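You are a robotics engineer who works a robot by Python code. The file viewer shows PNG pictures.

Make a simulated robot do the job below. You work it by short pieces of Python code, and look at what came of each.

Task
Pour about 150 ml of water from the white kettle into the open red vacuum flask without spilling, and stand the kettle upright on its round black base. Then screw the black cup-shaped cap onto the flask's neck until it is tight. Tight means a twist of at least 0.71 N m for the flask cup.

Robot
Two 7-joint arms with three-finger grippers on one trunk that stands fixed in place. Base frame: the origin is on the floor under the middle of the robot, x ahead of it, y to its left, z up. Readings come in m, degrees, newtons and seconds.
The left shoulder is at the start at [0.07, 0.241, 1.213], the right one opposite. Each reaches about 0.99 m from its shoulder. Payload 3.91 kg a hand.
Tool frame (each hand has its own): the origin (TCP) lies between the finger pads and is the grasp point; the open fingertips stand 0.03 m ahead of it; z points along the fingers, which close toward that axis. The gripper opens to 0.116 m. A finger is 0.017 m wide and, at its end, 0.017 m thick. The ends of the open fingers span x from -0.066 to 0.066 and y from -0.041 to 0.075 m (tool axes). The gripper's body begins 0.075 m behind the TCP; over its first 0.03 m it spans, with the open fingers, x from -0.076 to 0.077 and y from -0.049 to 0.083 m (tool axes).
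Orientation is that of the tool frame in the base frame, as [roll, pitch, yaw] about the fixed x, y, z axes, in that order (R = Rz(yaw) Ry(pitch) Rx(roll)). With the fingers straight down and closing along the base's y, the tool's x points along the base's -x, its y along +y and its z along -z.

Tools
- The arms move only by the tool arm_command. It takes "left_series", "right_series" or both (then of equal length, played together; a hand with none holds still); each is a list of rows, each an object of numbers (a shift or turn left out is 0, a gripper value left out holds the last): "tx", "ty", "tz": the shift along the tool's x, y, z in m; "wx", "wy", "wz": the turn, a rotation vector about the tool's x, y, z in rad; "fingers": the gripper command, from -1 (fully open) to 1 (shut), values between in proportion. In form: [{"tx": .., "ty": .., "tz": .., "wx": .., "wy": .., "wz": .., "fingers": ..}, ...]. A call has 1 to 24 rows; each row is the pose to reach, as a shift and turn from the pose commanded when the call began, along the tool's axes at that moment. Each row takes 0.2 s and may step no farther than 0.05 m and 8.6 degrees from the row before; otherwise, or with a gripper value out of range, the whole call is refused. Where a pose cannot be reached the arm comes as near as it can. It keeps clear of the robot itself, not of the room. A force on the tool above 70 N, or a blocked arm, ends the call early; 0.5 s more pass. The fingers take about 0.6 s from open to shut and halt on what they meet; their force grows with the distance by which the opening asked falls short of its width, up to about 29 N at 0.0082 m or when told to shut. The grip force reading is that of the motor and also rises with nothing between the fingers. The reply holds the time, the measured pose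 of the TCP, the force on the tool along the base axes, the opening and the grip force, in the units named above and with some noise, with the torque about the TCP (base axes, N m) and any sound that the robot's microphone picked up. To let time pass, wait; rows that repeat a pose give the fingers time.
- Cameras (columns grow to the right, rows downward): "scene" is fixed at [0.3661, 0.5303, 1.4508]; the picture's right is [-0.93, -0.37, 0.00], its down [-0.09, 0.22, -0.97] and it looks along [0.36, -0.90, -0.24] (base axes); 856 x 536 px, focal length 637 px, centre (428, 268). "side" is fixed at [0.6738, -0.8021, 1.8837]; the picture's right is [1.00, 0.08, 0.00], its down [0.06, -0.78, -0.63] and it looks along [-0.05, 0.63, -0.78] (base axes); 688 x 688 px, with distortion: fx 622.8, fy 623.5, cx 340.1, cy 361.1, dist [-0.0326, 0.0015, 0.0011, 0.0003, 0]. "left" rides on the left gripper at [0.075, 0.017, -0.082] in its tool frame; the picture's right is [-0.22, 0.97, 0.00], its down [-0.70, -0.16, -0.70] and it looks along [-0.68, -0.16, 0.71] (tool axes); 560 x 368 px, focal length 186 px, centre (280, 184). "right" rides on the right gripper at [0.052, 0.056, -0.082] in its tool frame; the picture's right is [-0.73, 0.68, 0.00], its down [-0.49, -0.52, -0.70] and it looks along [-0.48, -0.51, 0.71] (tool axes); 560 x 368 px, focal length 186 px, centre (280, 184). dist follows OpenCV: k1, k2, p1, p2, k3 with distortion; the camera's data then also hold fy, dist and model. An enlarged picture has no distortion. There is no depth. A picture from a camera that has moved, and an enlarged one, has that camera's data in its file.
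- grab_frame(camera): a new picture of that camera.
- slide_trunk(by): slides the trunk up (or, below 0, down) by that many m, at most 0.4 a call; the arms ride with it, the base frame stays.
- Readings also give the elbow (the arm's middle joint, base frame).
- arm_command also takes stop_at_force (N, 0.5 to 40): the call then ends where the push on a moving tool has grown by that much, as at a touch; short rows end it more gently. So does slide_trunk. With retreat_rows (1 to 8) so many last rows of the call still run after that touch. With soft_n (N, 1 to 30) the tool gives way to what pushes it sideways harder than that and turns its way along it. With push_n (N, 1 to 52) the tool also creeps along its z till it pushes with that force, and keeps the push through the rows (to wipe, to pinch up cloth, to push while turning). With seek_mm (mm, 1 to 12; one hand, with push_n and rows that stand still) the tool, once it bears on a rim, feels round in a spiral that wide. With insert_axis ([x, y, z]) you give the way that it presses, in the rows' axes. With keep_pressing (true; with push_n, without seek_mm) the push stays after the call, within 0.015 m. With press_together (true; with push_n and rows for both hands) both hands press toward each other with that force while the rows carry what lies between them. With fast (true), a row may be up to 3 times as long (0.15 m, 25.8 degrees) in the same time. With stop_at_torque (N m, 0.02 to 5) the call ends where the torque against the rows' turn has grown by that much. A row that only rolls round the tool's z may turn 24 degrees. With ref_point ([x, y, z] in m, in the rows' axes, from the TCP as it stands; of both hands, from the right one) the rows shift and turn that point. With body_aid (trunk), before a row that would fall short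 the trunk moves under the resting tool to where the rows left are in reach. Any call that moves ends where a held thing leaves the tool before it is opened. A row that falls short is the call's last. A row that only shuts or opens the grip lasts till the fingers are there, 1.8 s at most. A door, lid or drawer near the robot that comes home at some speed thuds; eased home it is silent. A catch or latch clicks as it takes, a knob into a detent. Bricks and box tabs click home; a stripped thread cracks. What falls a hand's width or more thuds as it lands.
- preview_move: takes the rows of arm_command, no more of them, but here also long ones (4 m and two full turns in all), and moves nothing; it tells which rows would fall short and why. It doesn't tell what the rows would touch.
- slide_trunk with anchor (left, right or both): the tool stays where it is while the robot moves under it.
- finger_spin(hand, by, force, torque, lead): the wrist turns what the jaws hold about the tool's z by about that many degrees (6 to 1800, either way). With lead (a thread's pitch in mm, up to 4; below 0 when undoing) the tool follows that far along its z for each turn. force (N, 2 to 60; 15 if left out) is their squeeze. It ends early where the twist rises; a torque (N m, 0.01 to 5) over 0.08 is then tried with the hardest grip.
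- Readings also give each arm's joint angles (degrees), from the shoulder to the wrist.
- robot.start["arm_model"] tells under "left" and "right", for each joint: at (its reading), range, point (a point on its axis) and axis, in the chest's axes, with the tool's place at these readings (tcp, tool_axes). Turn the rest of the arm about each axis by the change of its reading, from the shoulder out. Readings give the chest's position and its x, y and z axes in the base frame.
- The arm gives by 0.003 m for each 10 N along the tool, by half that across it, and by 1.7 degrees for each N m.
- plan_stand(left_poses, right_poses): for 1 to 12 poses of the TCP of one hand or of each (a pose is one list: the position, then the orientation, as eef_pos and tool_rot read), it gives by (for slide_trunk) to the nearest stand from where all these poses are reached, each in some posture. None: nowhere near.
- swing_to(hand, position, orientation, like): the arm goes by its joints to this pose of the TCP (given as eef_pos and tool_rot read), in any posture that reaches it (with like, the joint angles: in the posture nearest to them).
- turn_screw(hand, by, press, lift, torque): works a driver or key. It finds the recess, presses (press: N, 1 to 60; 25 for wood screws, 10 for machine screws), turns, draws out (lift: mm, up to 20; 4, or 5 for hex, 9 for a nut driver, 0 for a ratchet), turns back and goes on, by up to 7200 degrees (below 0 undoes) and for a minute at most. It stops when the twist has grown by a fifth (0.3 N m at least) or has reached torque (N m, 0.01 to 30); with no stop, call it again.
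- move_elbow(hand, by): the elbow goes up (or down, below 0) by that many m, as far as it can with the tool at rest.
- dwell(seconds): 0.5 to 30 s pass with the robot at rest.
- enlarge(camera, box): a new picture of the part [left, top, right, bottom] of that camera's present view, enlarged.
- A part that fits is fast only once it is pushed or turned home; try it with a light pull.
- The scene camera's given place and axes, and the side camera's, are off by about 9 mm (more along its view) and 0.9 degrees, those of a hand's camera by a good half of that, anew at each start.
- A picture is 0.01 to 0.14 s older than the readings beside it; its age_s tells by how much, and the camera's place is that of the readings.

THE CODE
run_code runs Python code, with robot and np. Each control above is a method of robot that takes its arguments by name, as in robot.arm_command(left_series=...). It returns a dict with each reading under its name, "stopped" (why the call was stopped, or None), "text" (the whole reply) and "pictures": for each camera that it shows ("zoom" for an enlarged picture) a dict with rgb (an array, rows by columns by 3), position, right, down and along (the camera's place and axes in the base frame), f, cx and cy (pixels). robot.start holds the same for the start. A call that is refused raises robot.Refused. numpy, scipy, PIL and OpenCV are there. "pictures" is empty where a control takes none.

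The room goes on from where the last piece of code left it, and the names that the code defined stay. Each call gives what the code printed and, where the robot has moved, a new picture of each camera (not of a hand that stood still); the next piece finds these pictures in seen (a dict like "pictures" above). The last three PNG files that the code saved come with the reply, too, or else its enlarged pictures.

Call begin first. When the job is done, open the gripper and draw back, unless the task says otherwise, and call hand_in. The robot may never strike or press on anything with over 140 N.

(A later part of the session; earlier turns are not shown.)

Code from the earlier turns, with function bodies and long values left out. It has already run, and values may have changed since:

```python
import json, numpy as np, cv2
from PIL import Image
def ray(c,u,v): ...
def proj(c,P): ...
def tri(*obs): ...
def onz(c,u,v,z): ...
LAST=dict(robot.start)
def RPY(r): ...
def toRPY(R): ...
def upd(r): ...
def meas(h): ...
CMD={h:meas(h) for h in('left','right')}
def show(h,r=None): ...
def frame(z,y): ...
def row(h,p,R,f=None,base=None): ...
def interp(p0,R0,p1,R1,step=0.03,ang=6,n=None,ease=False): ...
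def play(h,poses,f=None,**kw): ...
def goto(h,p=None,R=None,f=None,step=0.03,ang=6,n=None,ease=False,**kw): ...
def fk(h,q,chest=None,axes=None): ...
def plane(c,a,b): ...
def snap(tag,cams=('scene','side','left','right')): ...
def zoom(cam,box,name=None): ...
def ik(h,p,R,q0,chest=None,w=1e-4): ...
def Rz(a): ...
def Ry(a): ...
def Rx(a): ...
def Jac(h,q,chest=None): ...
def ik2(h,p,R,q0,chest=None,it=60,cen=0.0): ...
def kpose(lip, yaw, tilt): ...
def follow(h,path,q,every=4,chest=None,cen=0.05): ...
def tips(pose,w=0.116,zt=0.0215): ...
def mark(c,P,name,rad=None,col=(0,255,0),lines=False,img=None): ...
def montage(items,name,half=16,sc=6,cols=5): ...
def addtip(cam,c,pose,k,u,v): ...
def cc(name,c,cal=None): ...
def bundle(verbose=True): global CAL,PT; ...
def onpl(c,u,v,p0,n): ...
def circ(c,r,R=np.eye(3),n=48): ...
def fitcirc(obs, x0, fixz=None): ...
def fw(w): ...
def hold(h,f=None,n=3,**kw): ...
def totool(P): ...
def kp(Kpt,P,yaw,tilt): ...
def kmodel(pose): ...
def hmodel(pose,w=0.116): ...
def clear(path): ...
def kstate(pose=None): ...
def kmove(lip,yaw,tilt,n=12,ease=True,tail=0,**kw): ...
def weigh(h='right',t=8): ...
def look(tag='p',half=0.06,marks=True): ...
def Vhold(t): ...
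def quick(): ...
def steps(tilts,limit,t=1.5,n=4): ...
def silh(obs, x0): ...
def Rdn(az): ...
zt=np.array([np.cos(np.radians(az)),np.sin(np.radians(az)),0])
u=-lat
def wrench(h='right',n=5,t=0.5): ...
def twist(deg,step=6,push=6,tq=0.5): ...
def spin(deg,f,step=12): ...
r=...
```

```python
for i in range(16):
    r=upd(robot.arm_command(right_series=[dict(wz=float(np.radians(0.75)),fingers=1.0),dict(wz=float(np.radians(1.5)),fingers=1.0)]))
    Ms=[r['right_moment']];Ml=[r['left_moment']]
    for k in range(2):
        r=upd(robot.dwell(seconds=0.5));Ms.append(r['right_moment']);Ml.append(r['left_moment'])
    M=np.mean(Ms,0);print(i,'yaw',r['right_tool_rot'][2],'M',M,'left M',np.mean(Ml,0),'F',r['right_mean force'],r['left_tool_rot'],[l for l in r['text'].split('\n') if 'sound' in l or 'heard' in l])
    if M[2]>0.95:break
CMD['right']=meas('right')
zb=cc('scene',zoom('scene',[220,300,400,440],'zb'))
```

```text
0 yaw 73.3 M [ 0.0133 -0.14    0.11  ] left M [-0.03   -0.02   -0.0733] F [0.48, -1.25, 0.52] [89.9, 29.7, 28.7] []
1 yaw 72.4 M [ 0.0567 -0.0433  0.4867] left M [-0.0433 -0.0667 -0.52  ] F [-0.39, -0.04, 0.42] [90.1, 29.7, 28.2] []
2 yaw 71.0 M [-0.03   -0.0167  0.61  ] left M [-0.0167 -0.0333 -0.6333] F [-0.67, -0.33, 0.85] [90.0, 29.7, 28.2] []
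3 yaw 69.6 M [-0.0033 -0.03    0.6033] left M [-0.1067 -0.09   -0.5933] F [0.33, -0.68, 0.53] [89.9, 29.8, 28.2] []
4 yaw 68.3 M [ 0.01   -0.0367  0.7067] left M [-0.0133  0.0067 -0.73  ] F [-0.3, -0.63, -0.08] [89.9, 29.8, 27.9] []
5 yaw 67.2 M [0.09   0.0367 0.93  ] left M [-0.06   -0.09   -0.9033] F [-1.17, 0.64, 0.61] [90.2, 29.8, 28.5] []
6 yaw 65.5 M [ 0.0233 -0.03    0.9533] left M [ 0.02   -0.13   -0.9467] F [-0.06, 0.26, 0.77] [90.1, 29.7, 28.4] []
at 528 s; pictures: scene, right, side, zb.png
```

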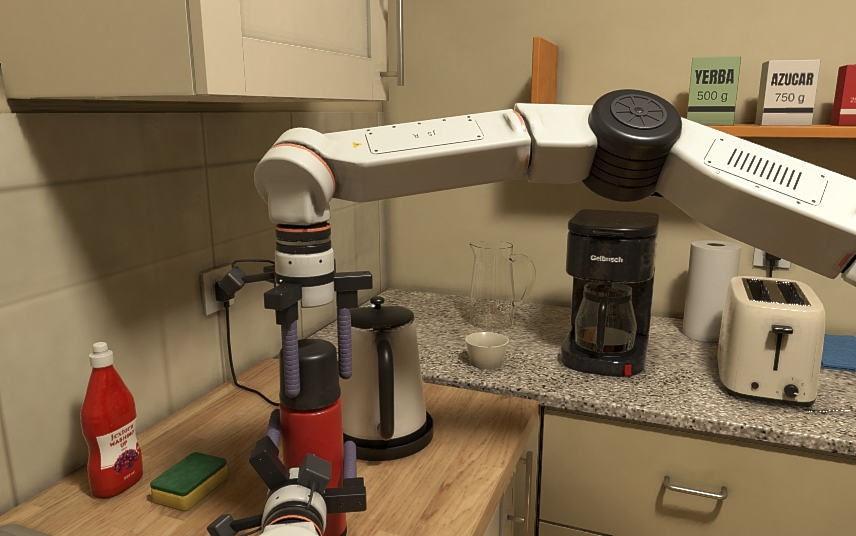

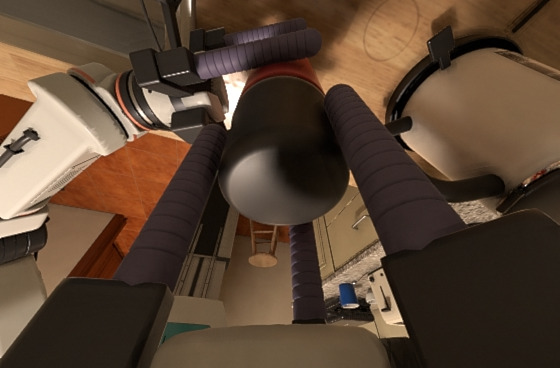

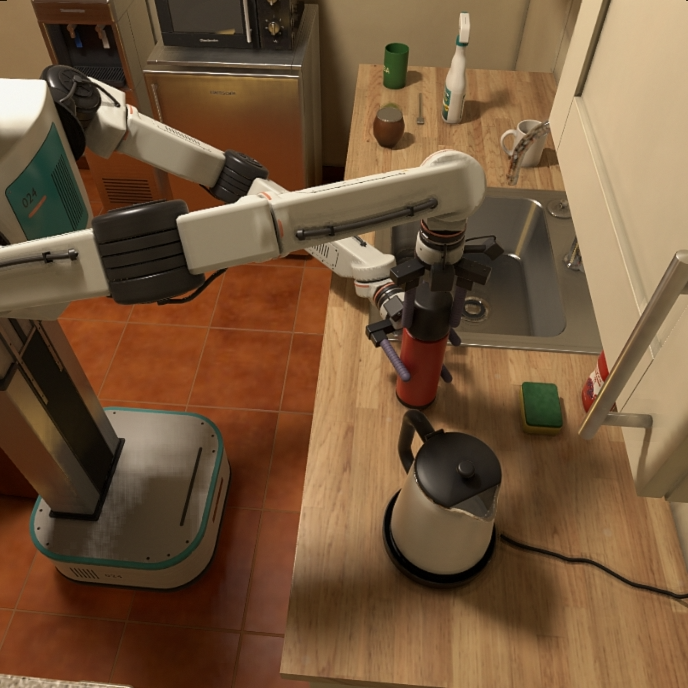

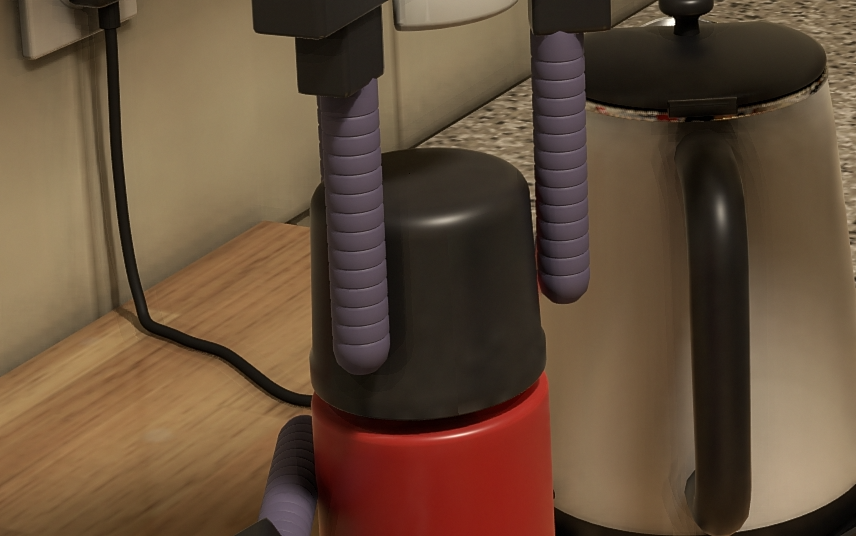

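```python
r=upd(robot.arm_command(right_series=[dict(wz=float(np.radians(-0.7))),dict(wz=float(np.radians(-1.4)))]));show('right')
r=upd(robot.arm_command(right_series=[dict(fingers=fw(0.074))]*2+[dict(fingers=fw(0.1))]*2));show('right');show('left')
CMD['right']=meas('right')
r=goto('right',CMD['right'][0]+[0,0,0.085],None,n=8,stop_at_force=4);show('right')
r=goto('right',[0.55,-0.27,1.33],None,f=-1,ease=True);show('right')
for i in range(4):
    f=weigh('left',1);print(f,LAST['left_eef_pos'],LAST['left_moment'])
    if f[2]>-1.5:break
    r=goto('left',CMD['left'][0]-[0,0,0.0006],None,n=2)
d=snap('ag')
```

```text
right t 528.3 p [0.7636, -0.0951, 1.1579] rot [-180.0, -0.5, 66.2] F [0.7, -0.2, 0.7] M [-0.03, -0.05, 0.33] w 0.0712 gf 28.3 q [114.1, 11.6, 56.5, 54.0, 95.2, 99.3, -63.5] el [0.4132, -0.2899, 1.4122] stop None
right t 529.5 p [0.7631, -0.0973, 1.1578] rot [-180.0, -0.4, 65.4] F [-0.1, -0.3, -0.1] M [0.02, 0.01, 0.01] w 0.0997 gf 0.0 q [114.0, 11.5, 56.5, 53.8, 95.2, 99.5, -63.1] el [0.412, -0.288, 1.4118] stop None
left t 529.5 p [0.7792, -0.0946, 1.0205] rot [90.0, 29.6, 30.0] F [-0.1, 0.0, -3.2] M [0.01, -0.13, 0.02] w 0.1036 gf 29.3 q [49.4, 19.6, 119.4, 70.3, -28.0, -21.9, -151.7] el [0.349, 0.3401, 1.0576] stop None
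right t 533.9 p [0.7627, -0.0958, 1.2416] rot [-180.0, -0.4, 65.4] F [-0.3, 0.6, 0.0] M [-0.03, 0.0, -0.03] w 0.0997 gf 0.0 q [119.1, 8.3, 55.6, 46.4, 95.1, 110.0, -71.6] el [0.4012, -0.2689, 1.4415] stop None
right t 538.1 p [0.5499, -0.2689, 1.3299] rot [-179.9, -0.4, 65.4] F [-0.9, 1.2, -0.1] M [-0.01, 0.0, -0.01] w 0.1156 gf 0.0 q [150.5, 46.1, 49.6, 97.7, 90.4, 115.1, -65.2] el [0.2226, -0.4874, 1.5128] stop None
[-0.14 -0.13 -3.36] [0.7781, -0.0955, 1.0205] [-0.11, -0.06, 0.01]
[0.81 0.77 0.  ] [0.7795, -0.0946, 1.0202] [0.15, -0.08, -0.01]
at 541 s; pictures: scene, right, side
```

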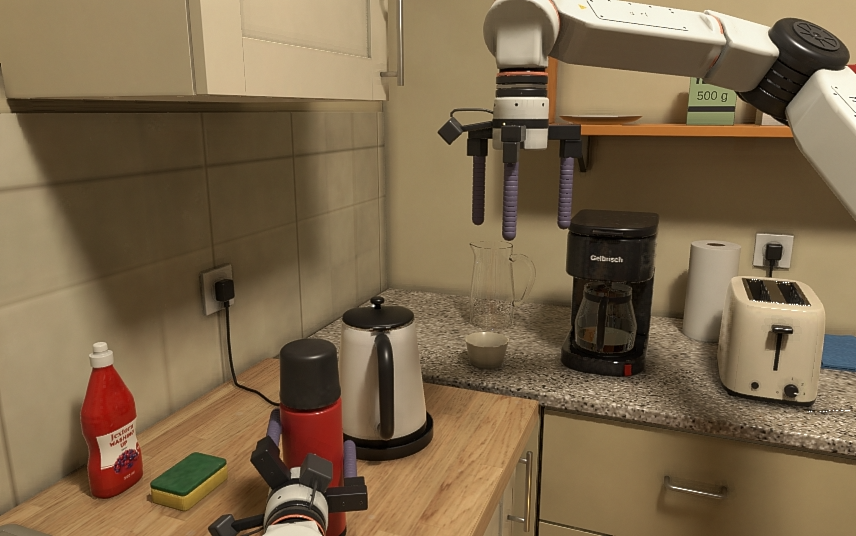

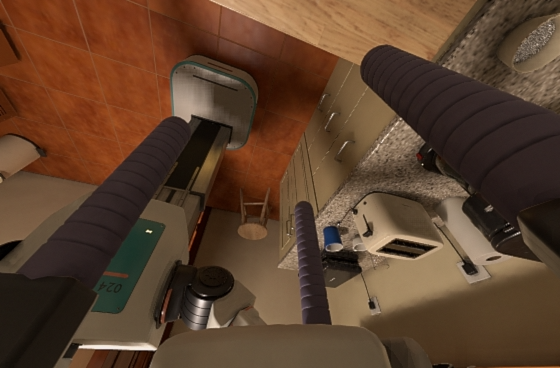

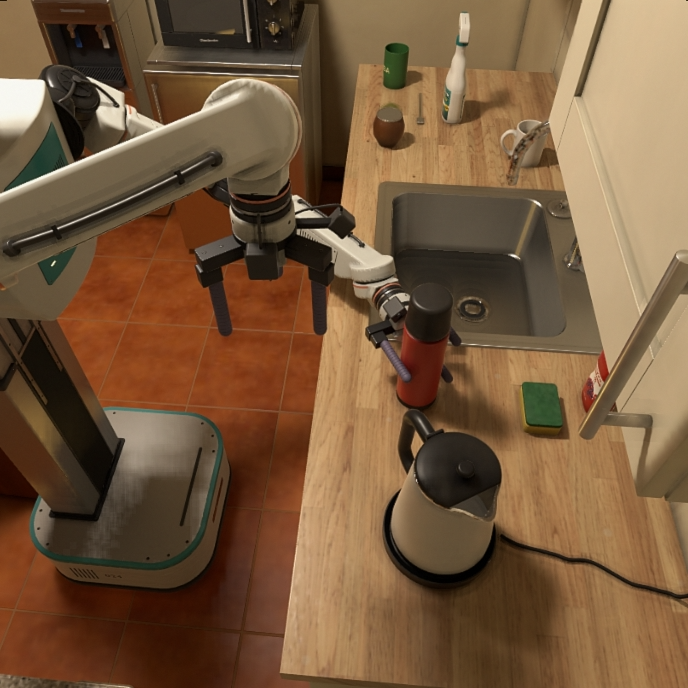

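```python
r=hold('left',fw(0.108),2);r=goto('left',CMD['left'][0]-0.0012*u,None,f=-1,n=3);show('left')
r=goto('left',CMD['left'][0]-0.10*zt,None,n=14,stop_at_force=2);show('left')
if not r['stopped']:
    r=goto('left',[0.66,0.14,1.22],None,ease=True);show('left')
robot.dwell(seconds=2)
d=snap('end')
za=cc('side',zoom('side',[330,265,580,600],'za'));zb=cc('scene',zoom('scene',[180,280,520,536],'zb'))
zl=zoom('left',[130,40,330,200]);Image.fromarray(np.rot90((255*(zl['rgb']/255.)**0.75).astype(np.uint8))).resize((644,980),Image.BICUBIC).save('zl.png')
```

```text
left t 543.5 p [0.7798, -0.0959, 1.0206] rot [90.2, 29.6, 29.5] F [0.4, 0.0, 0.8] M [0.0, -0.01, -0.01] w 0.1153 gf 0.0 q [49.7, 19.3, 119.4, 69.3, -27.6, -23.1, -151.5] el [0.3528, 0.3369, 1.0597] stop None
left t 547.9 p [0.7315, -0.0056, 1.0201] rot [90.2, 29.6, 29.5] F [0.0, 0.2, -0.6] M [-0.04, -0.01, -0.02] w 0.1153 gf 0.1 q [43.4, 33.8, 121.9, 84.7, -25.9, -23.2, -150.5] el [0.3073, 0.4237, 1.0583] stop None
left t 551.7 p [0.6604, 0.144, 1.2208] rot [89.9, 29.9, 29.1] F [0.6, 0.4, 0.1] M [-0.04, -0.02, 0.0] w 0.1153 gf 0.1 q [56.2, 65.4, 122.0, 109.9, -18.7, -24.7, -130.7] el [0.2284, 0.5652, 1.1952] stop None
at 554 s; pictures: scene, left, side, za.png, zb.png, zl.png
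```

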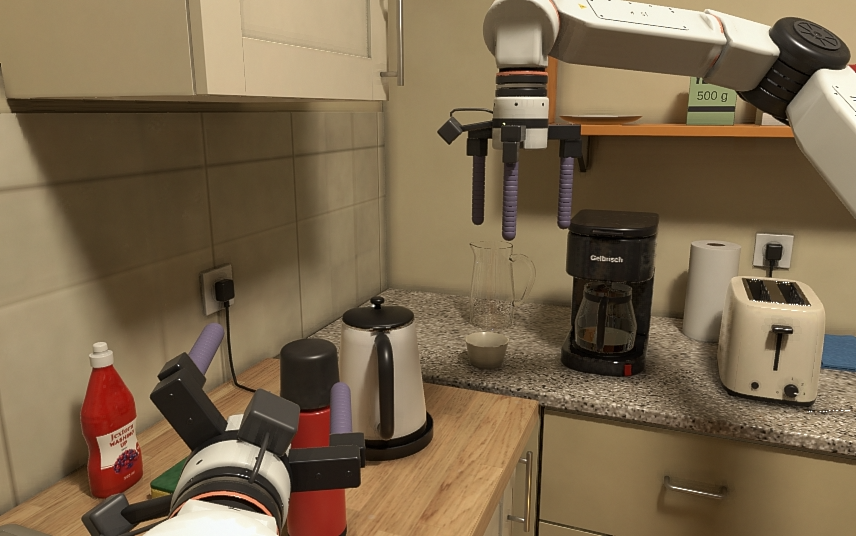

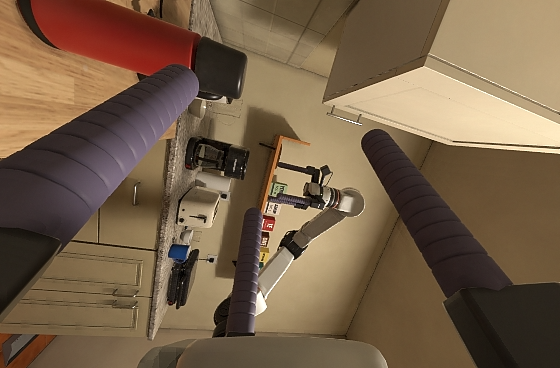

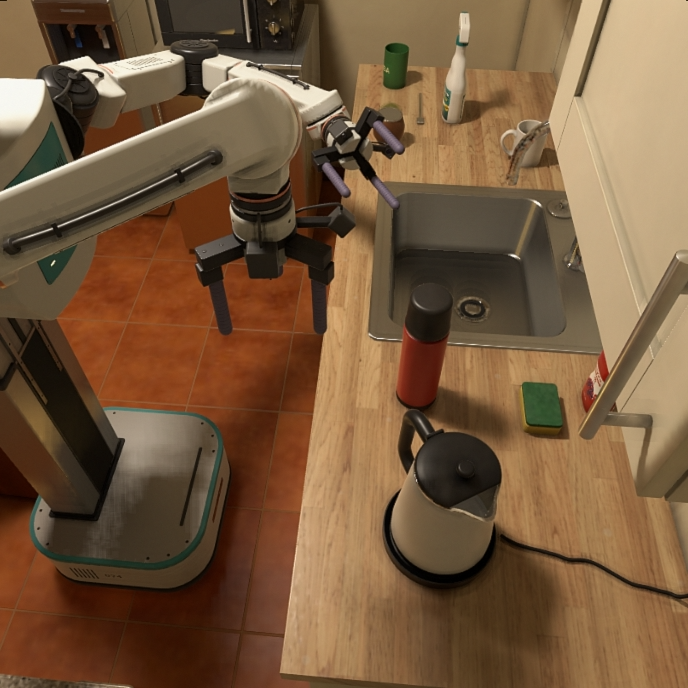

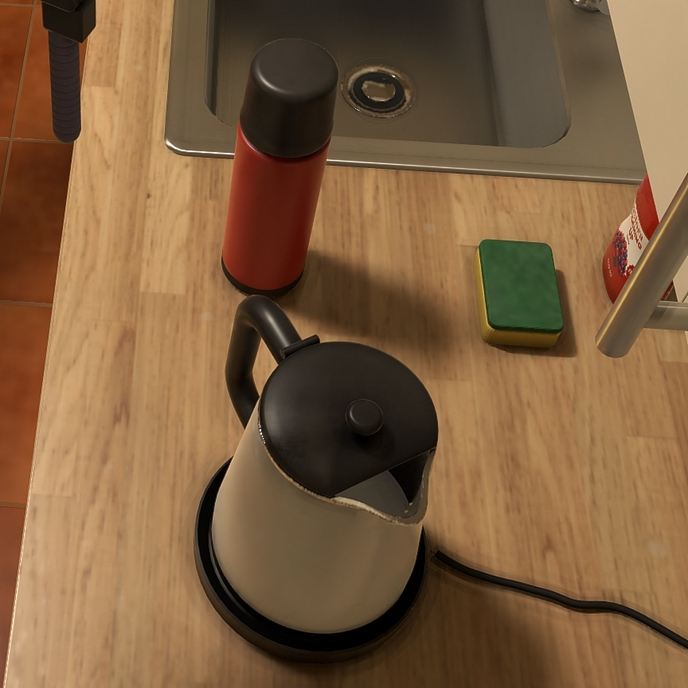

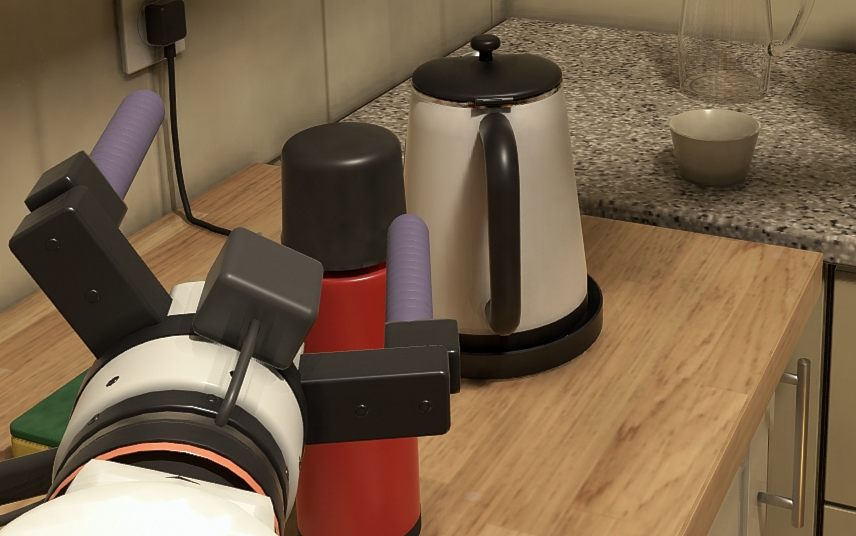

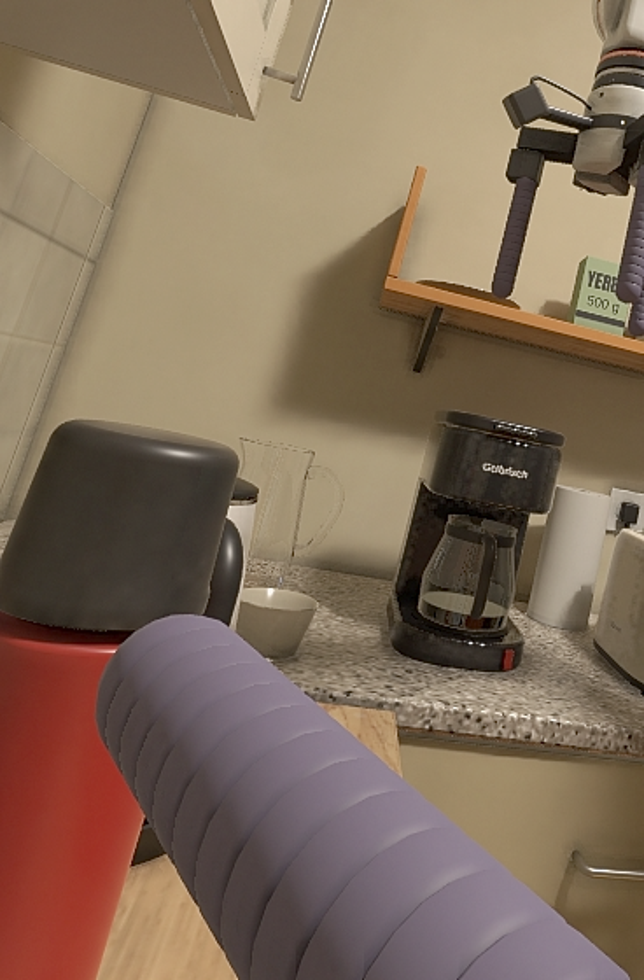

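Request:
hand_in()

```text
Handed in.
```

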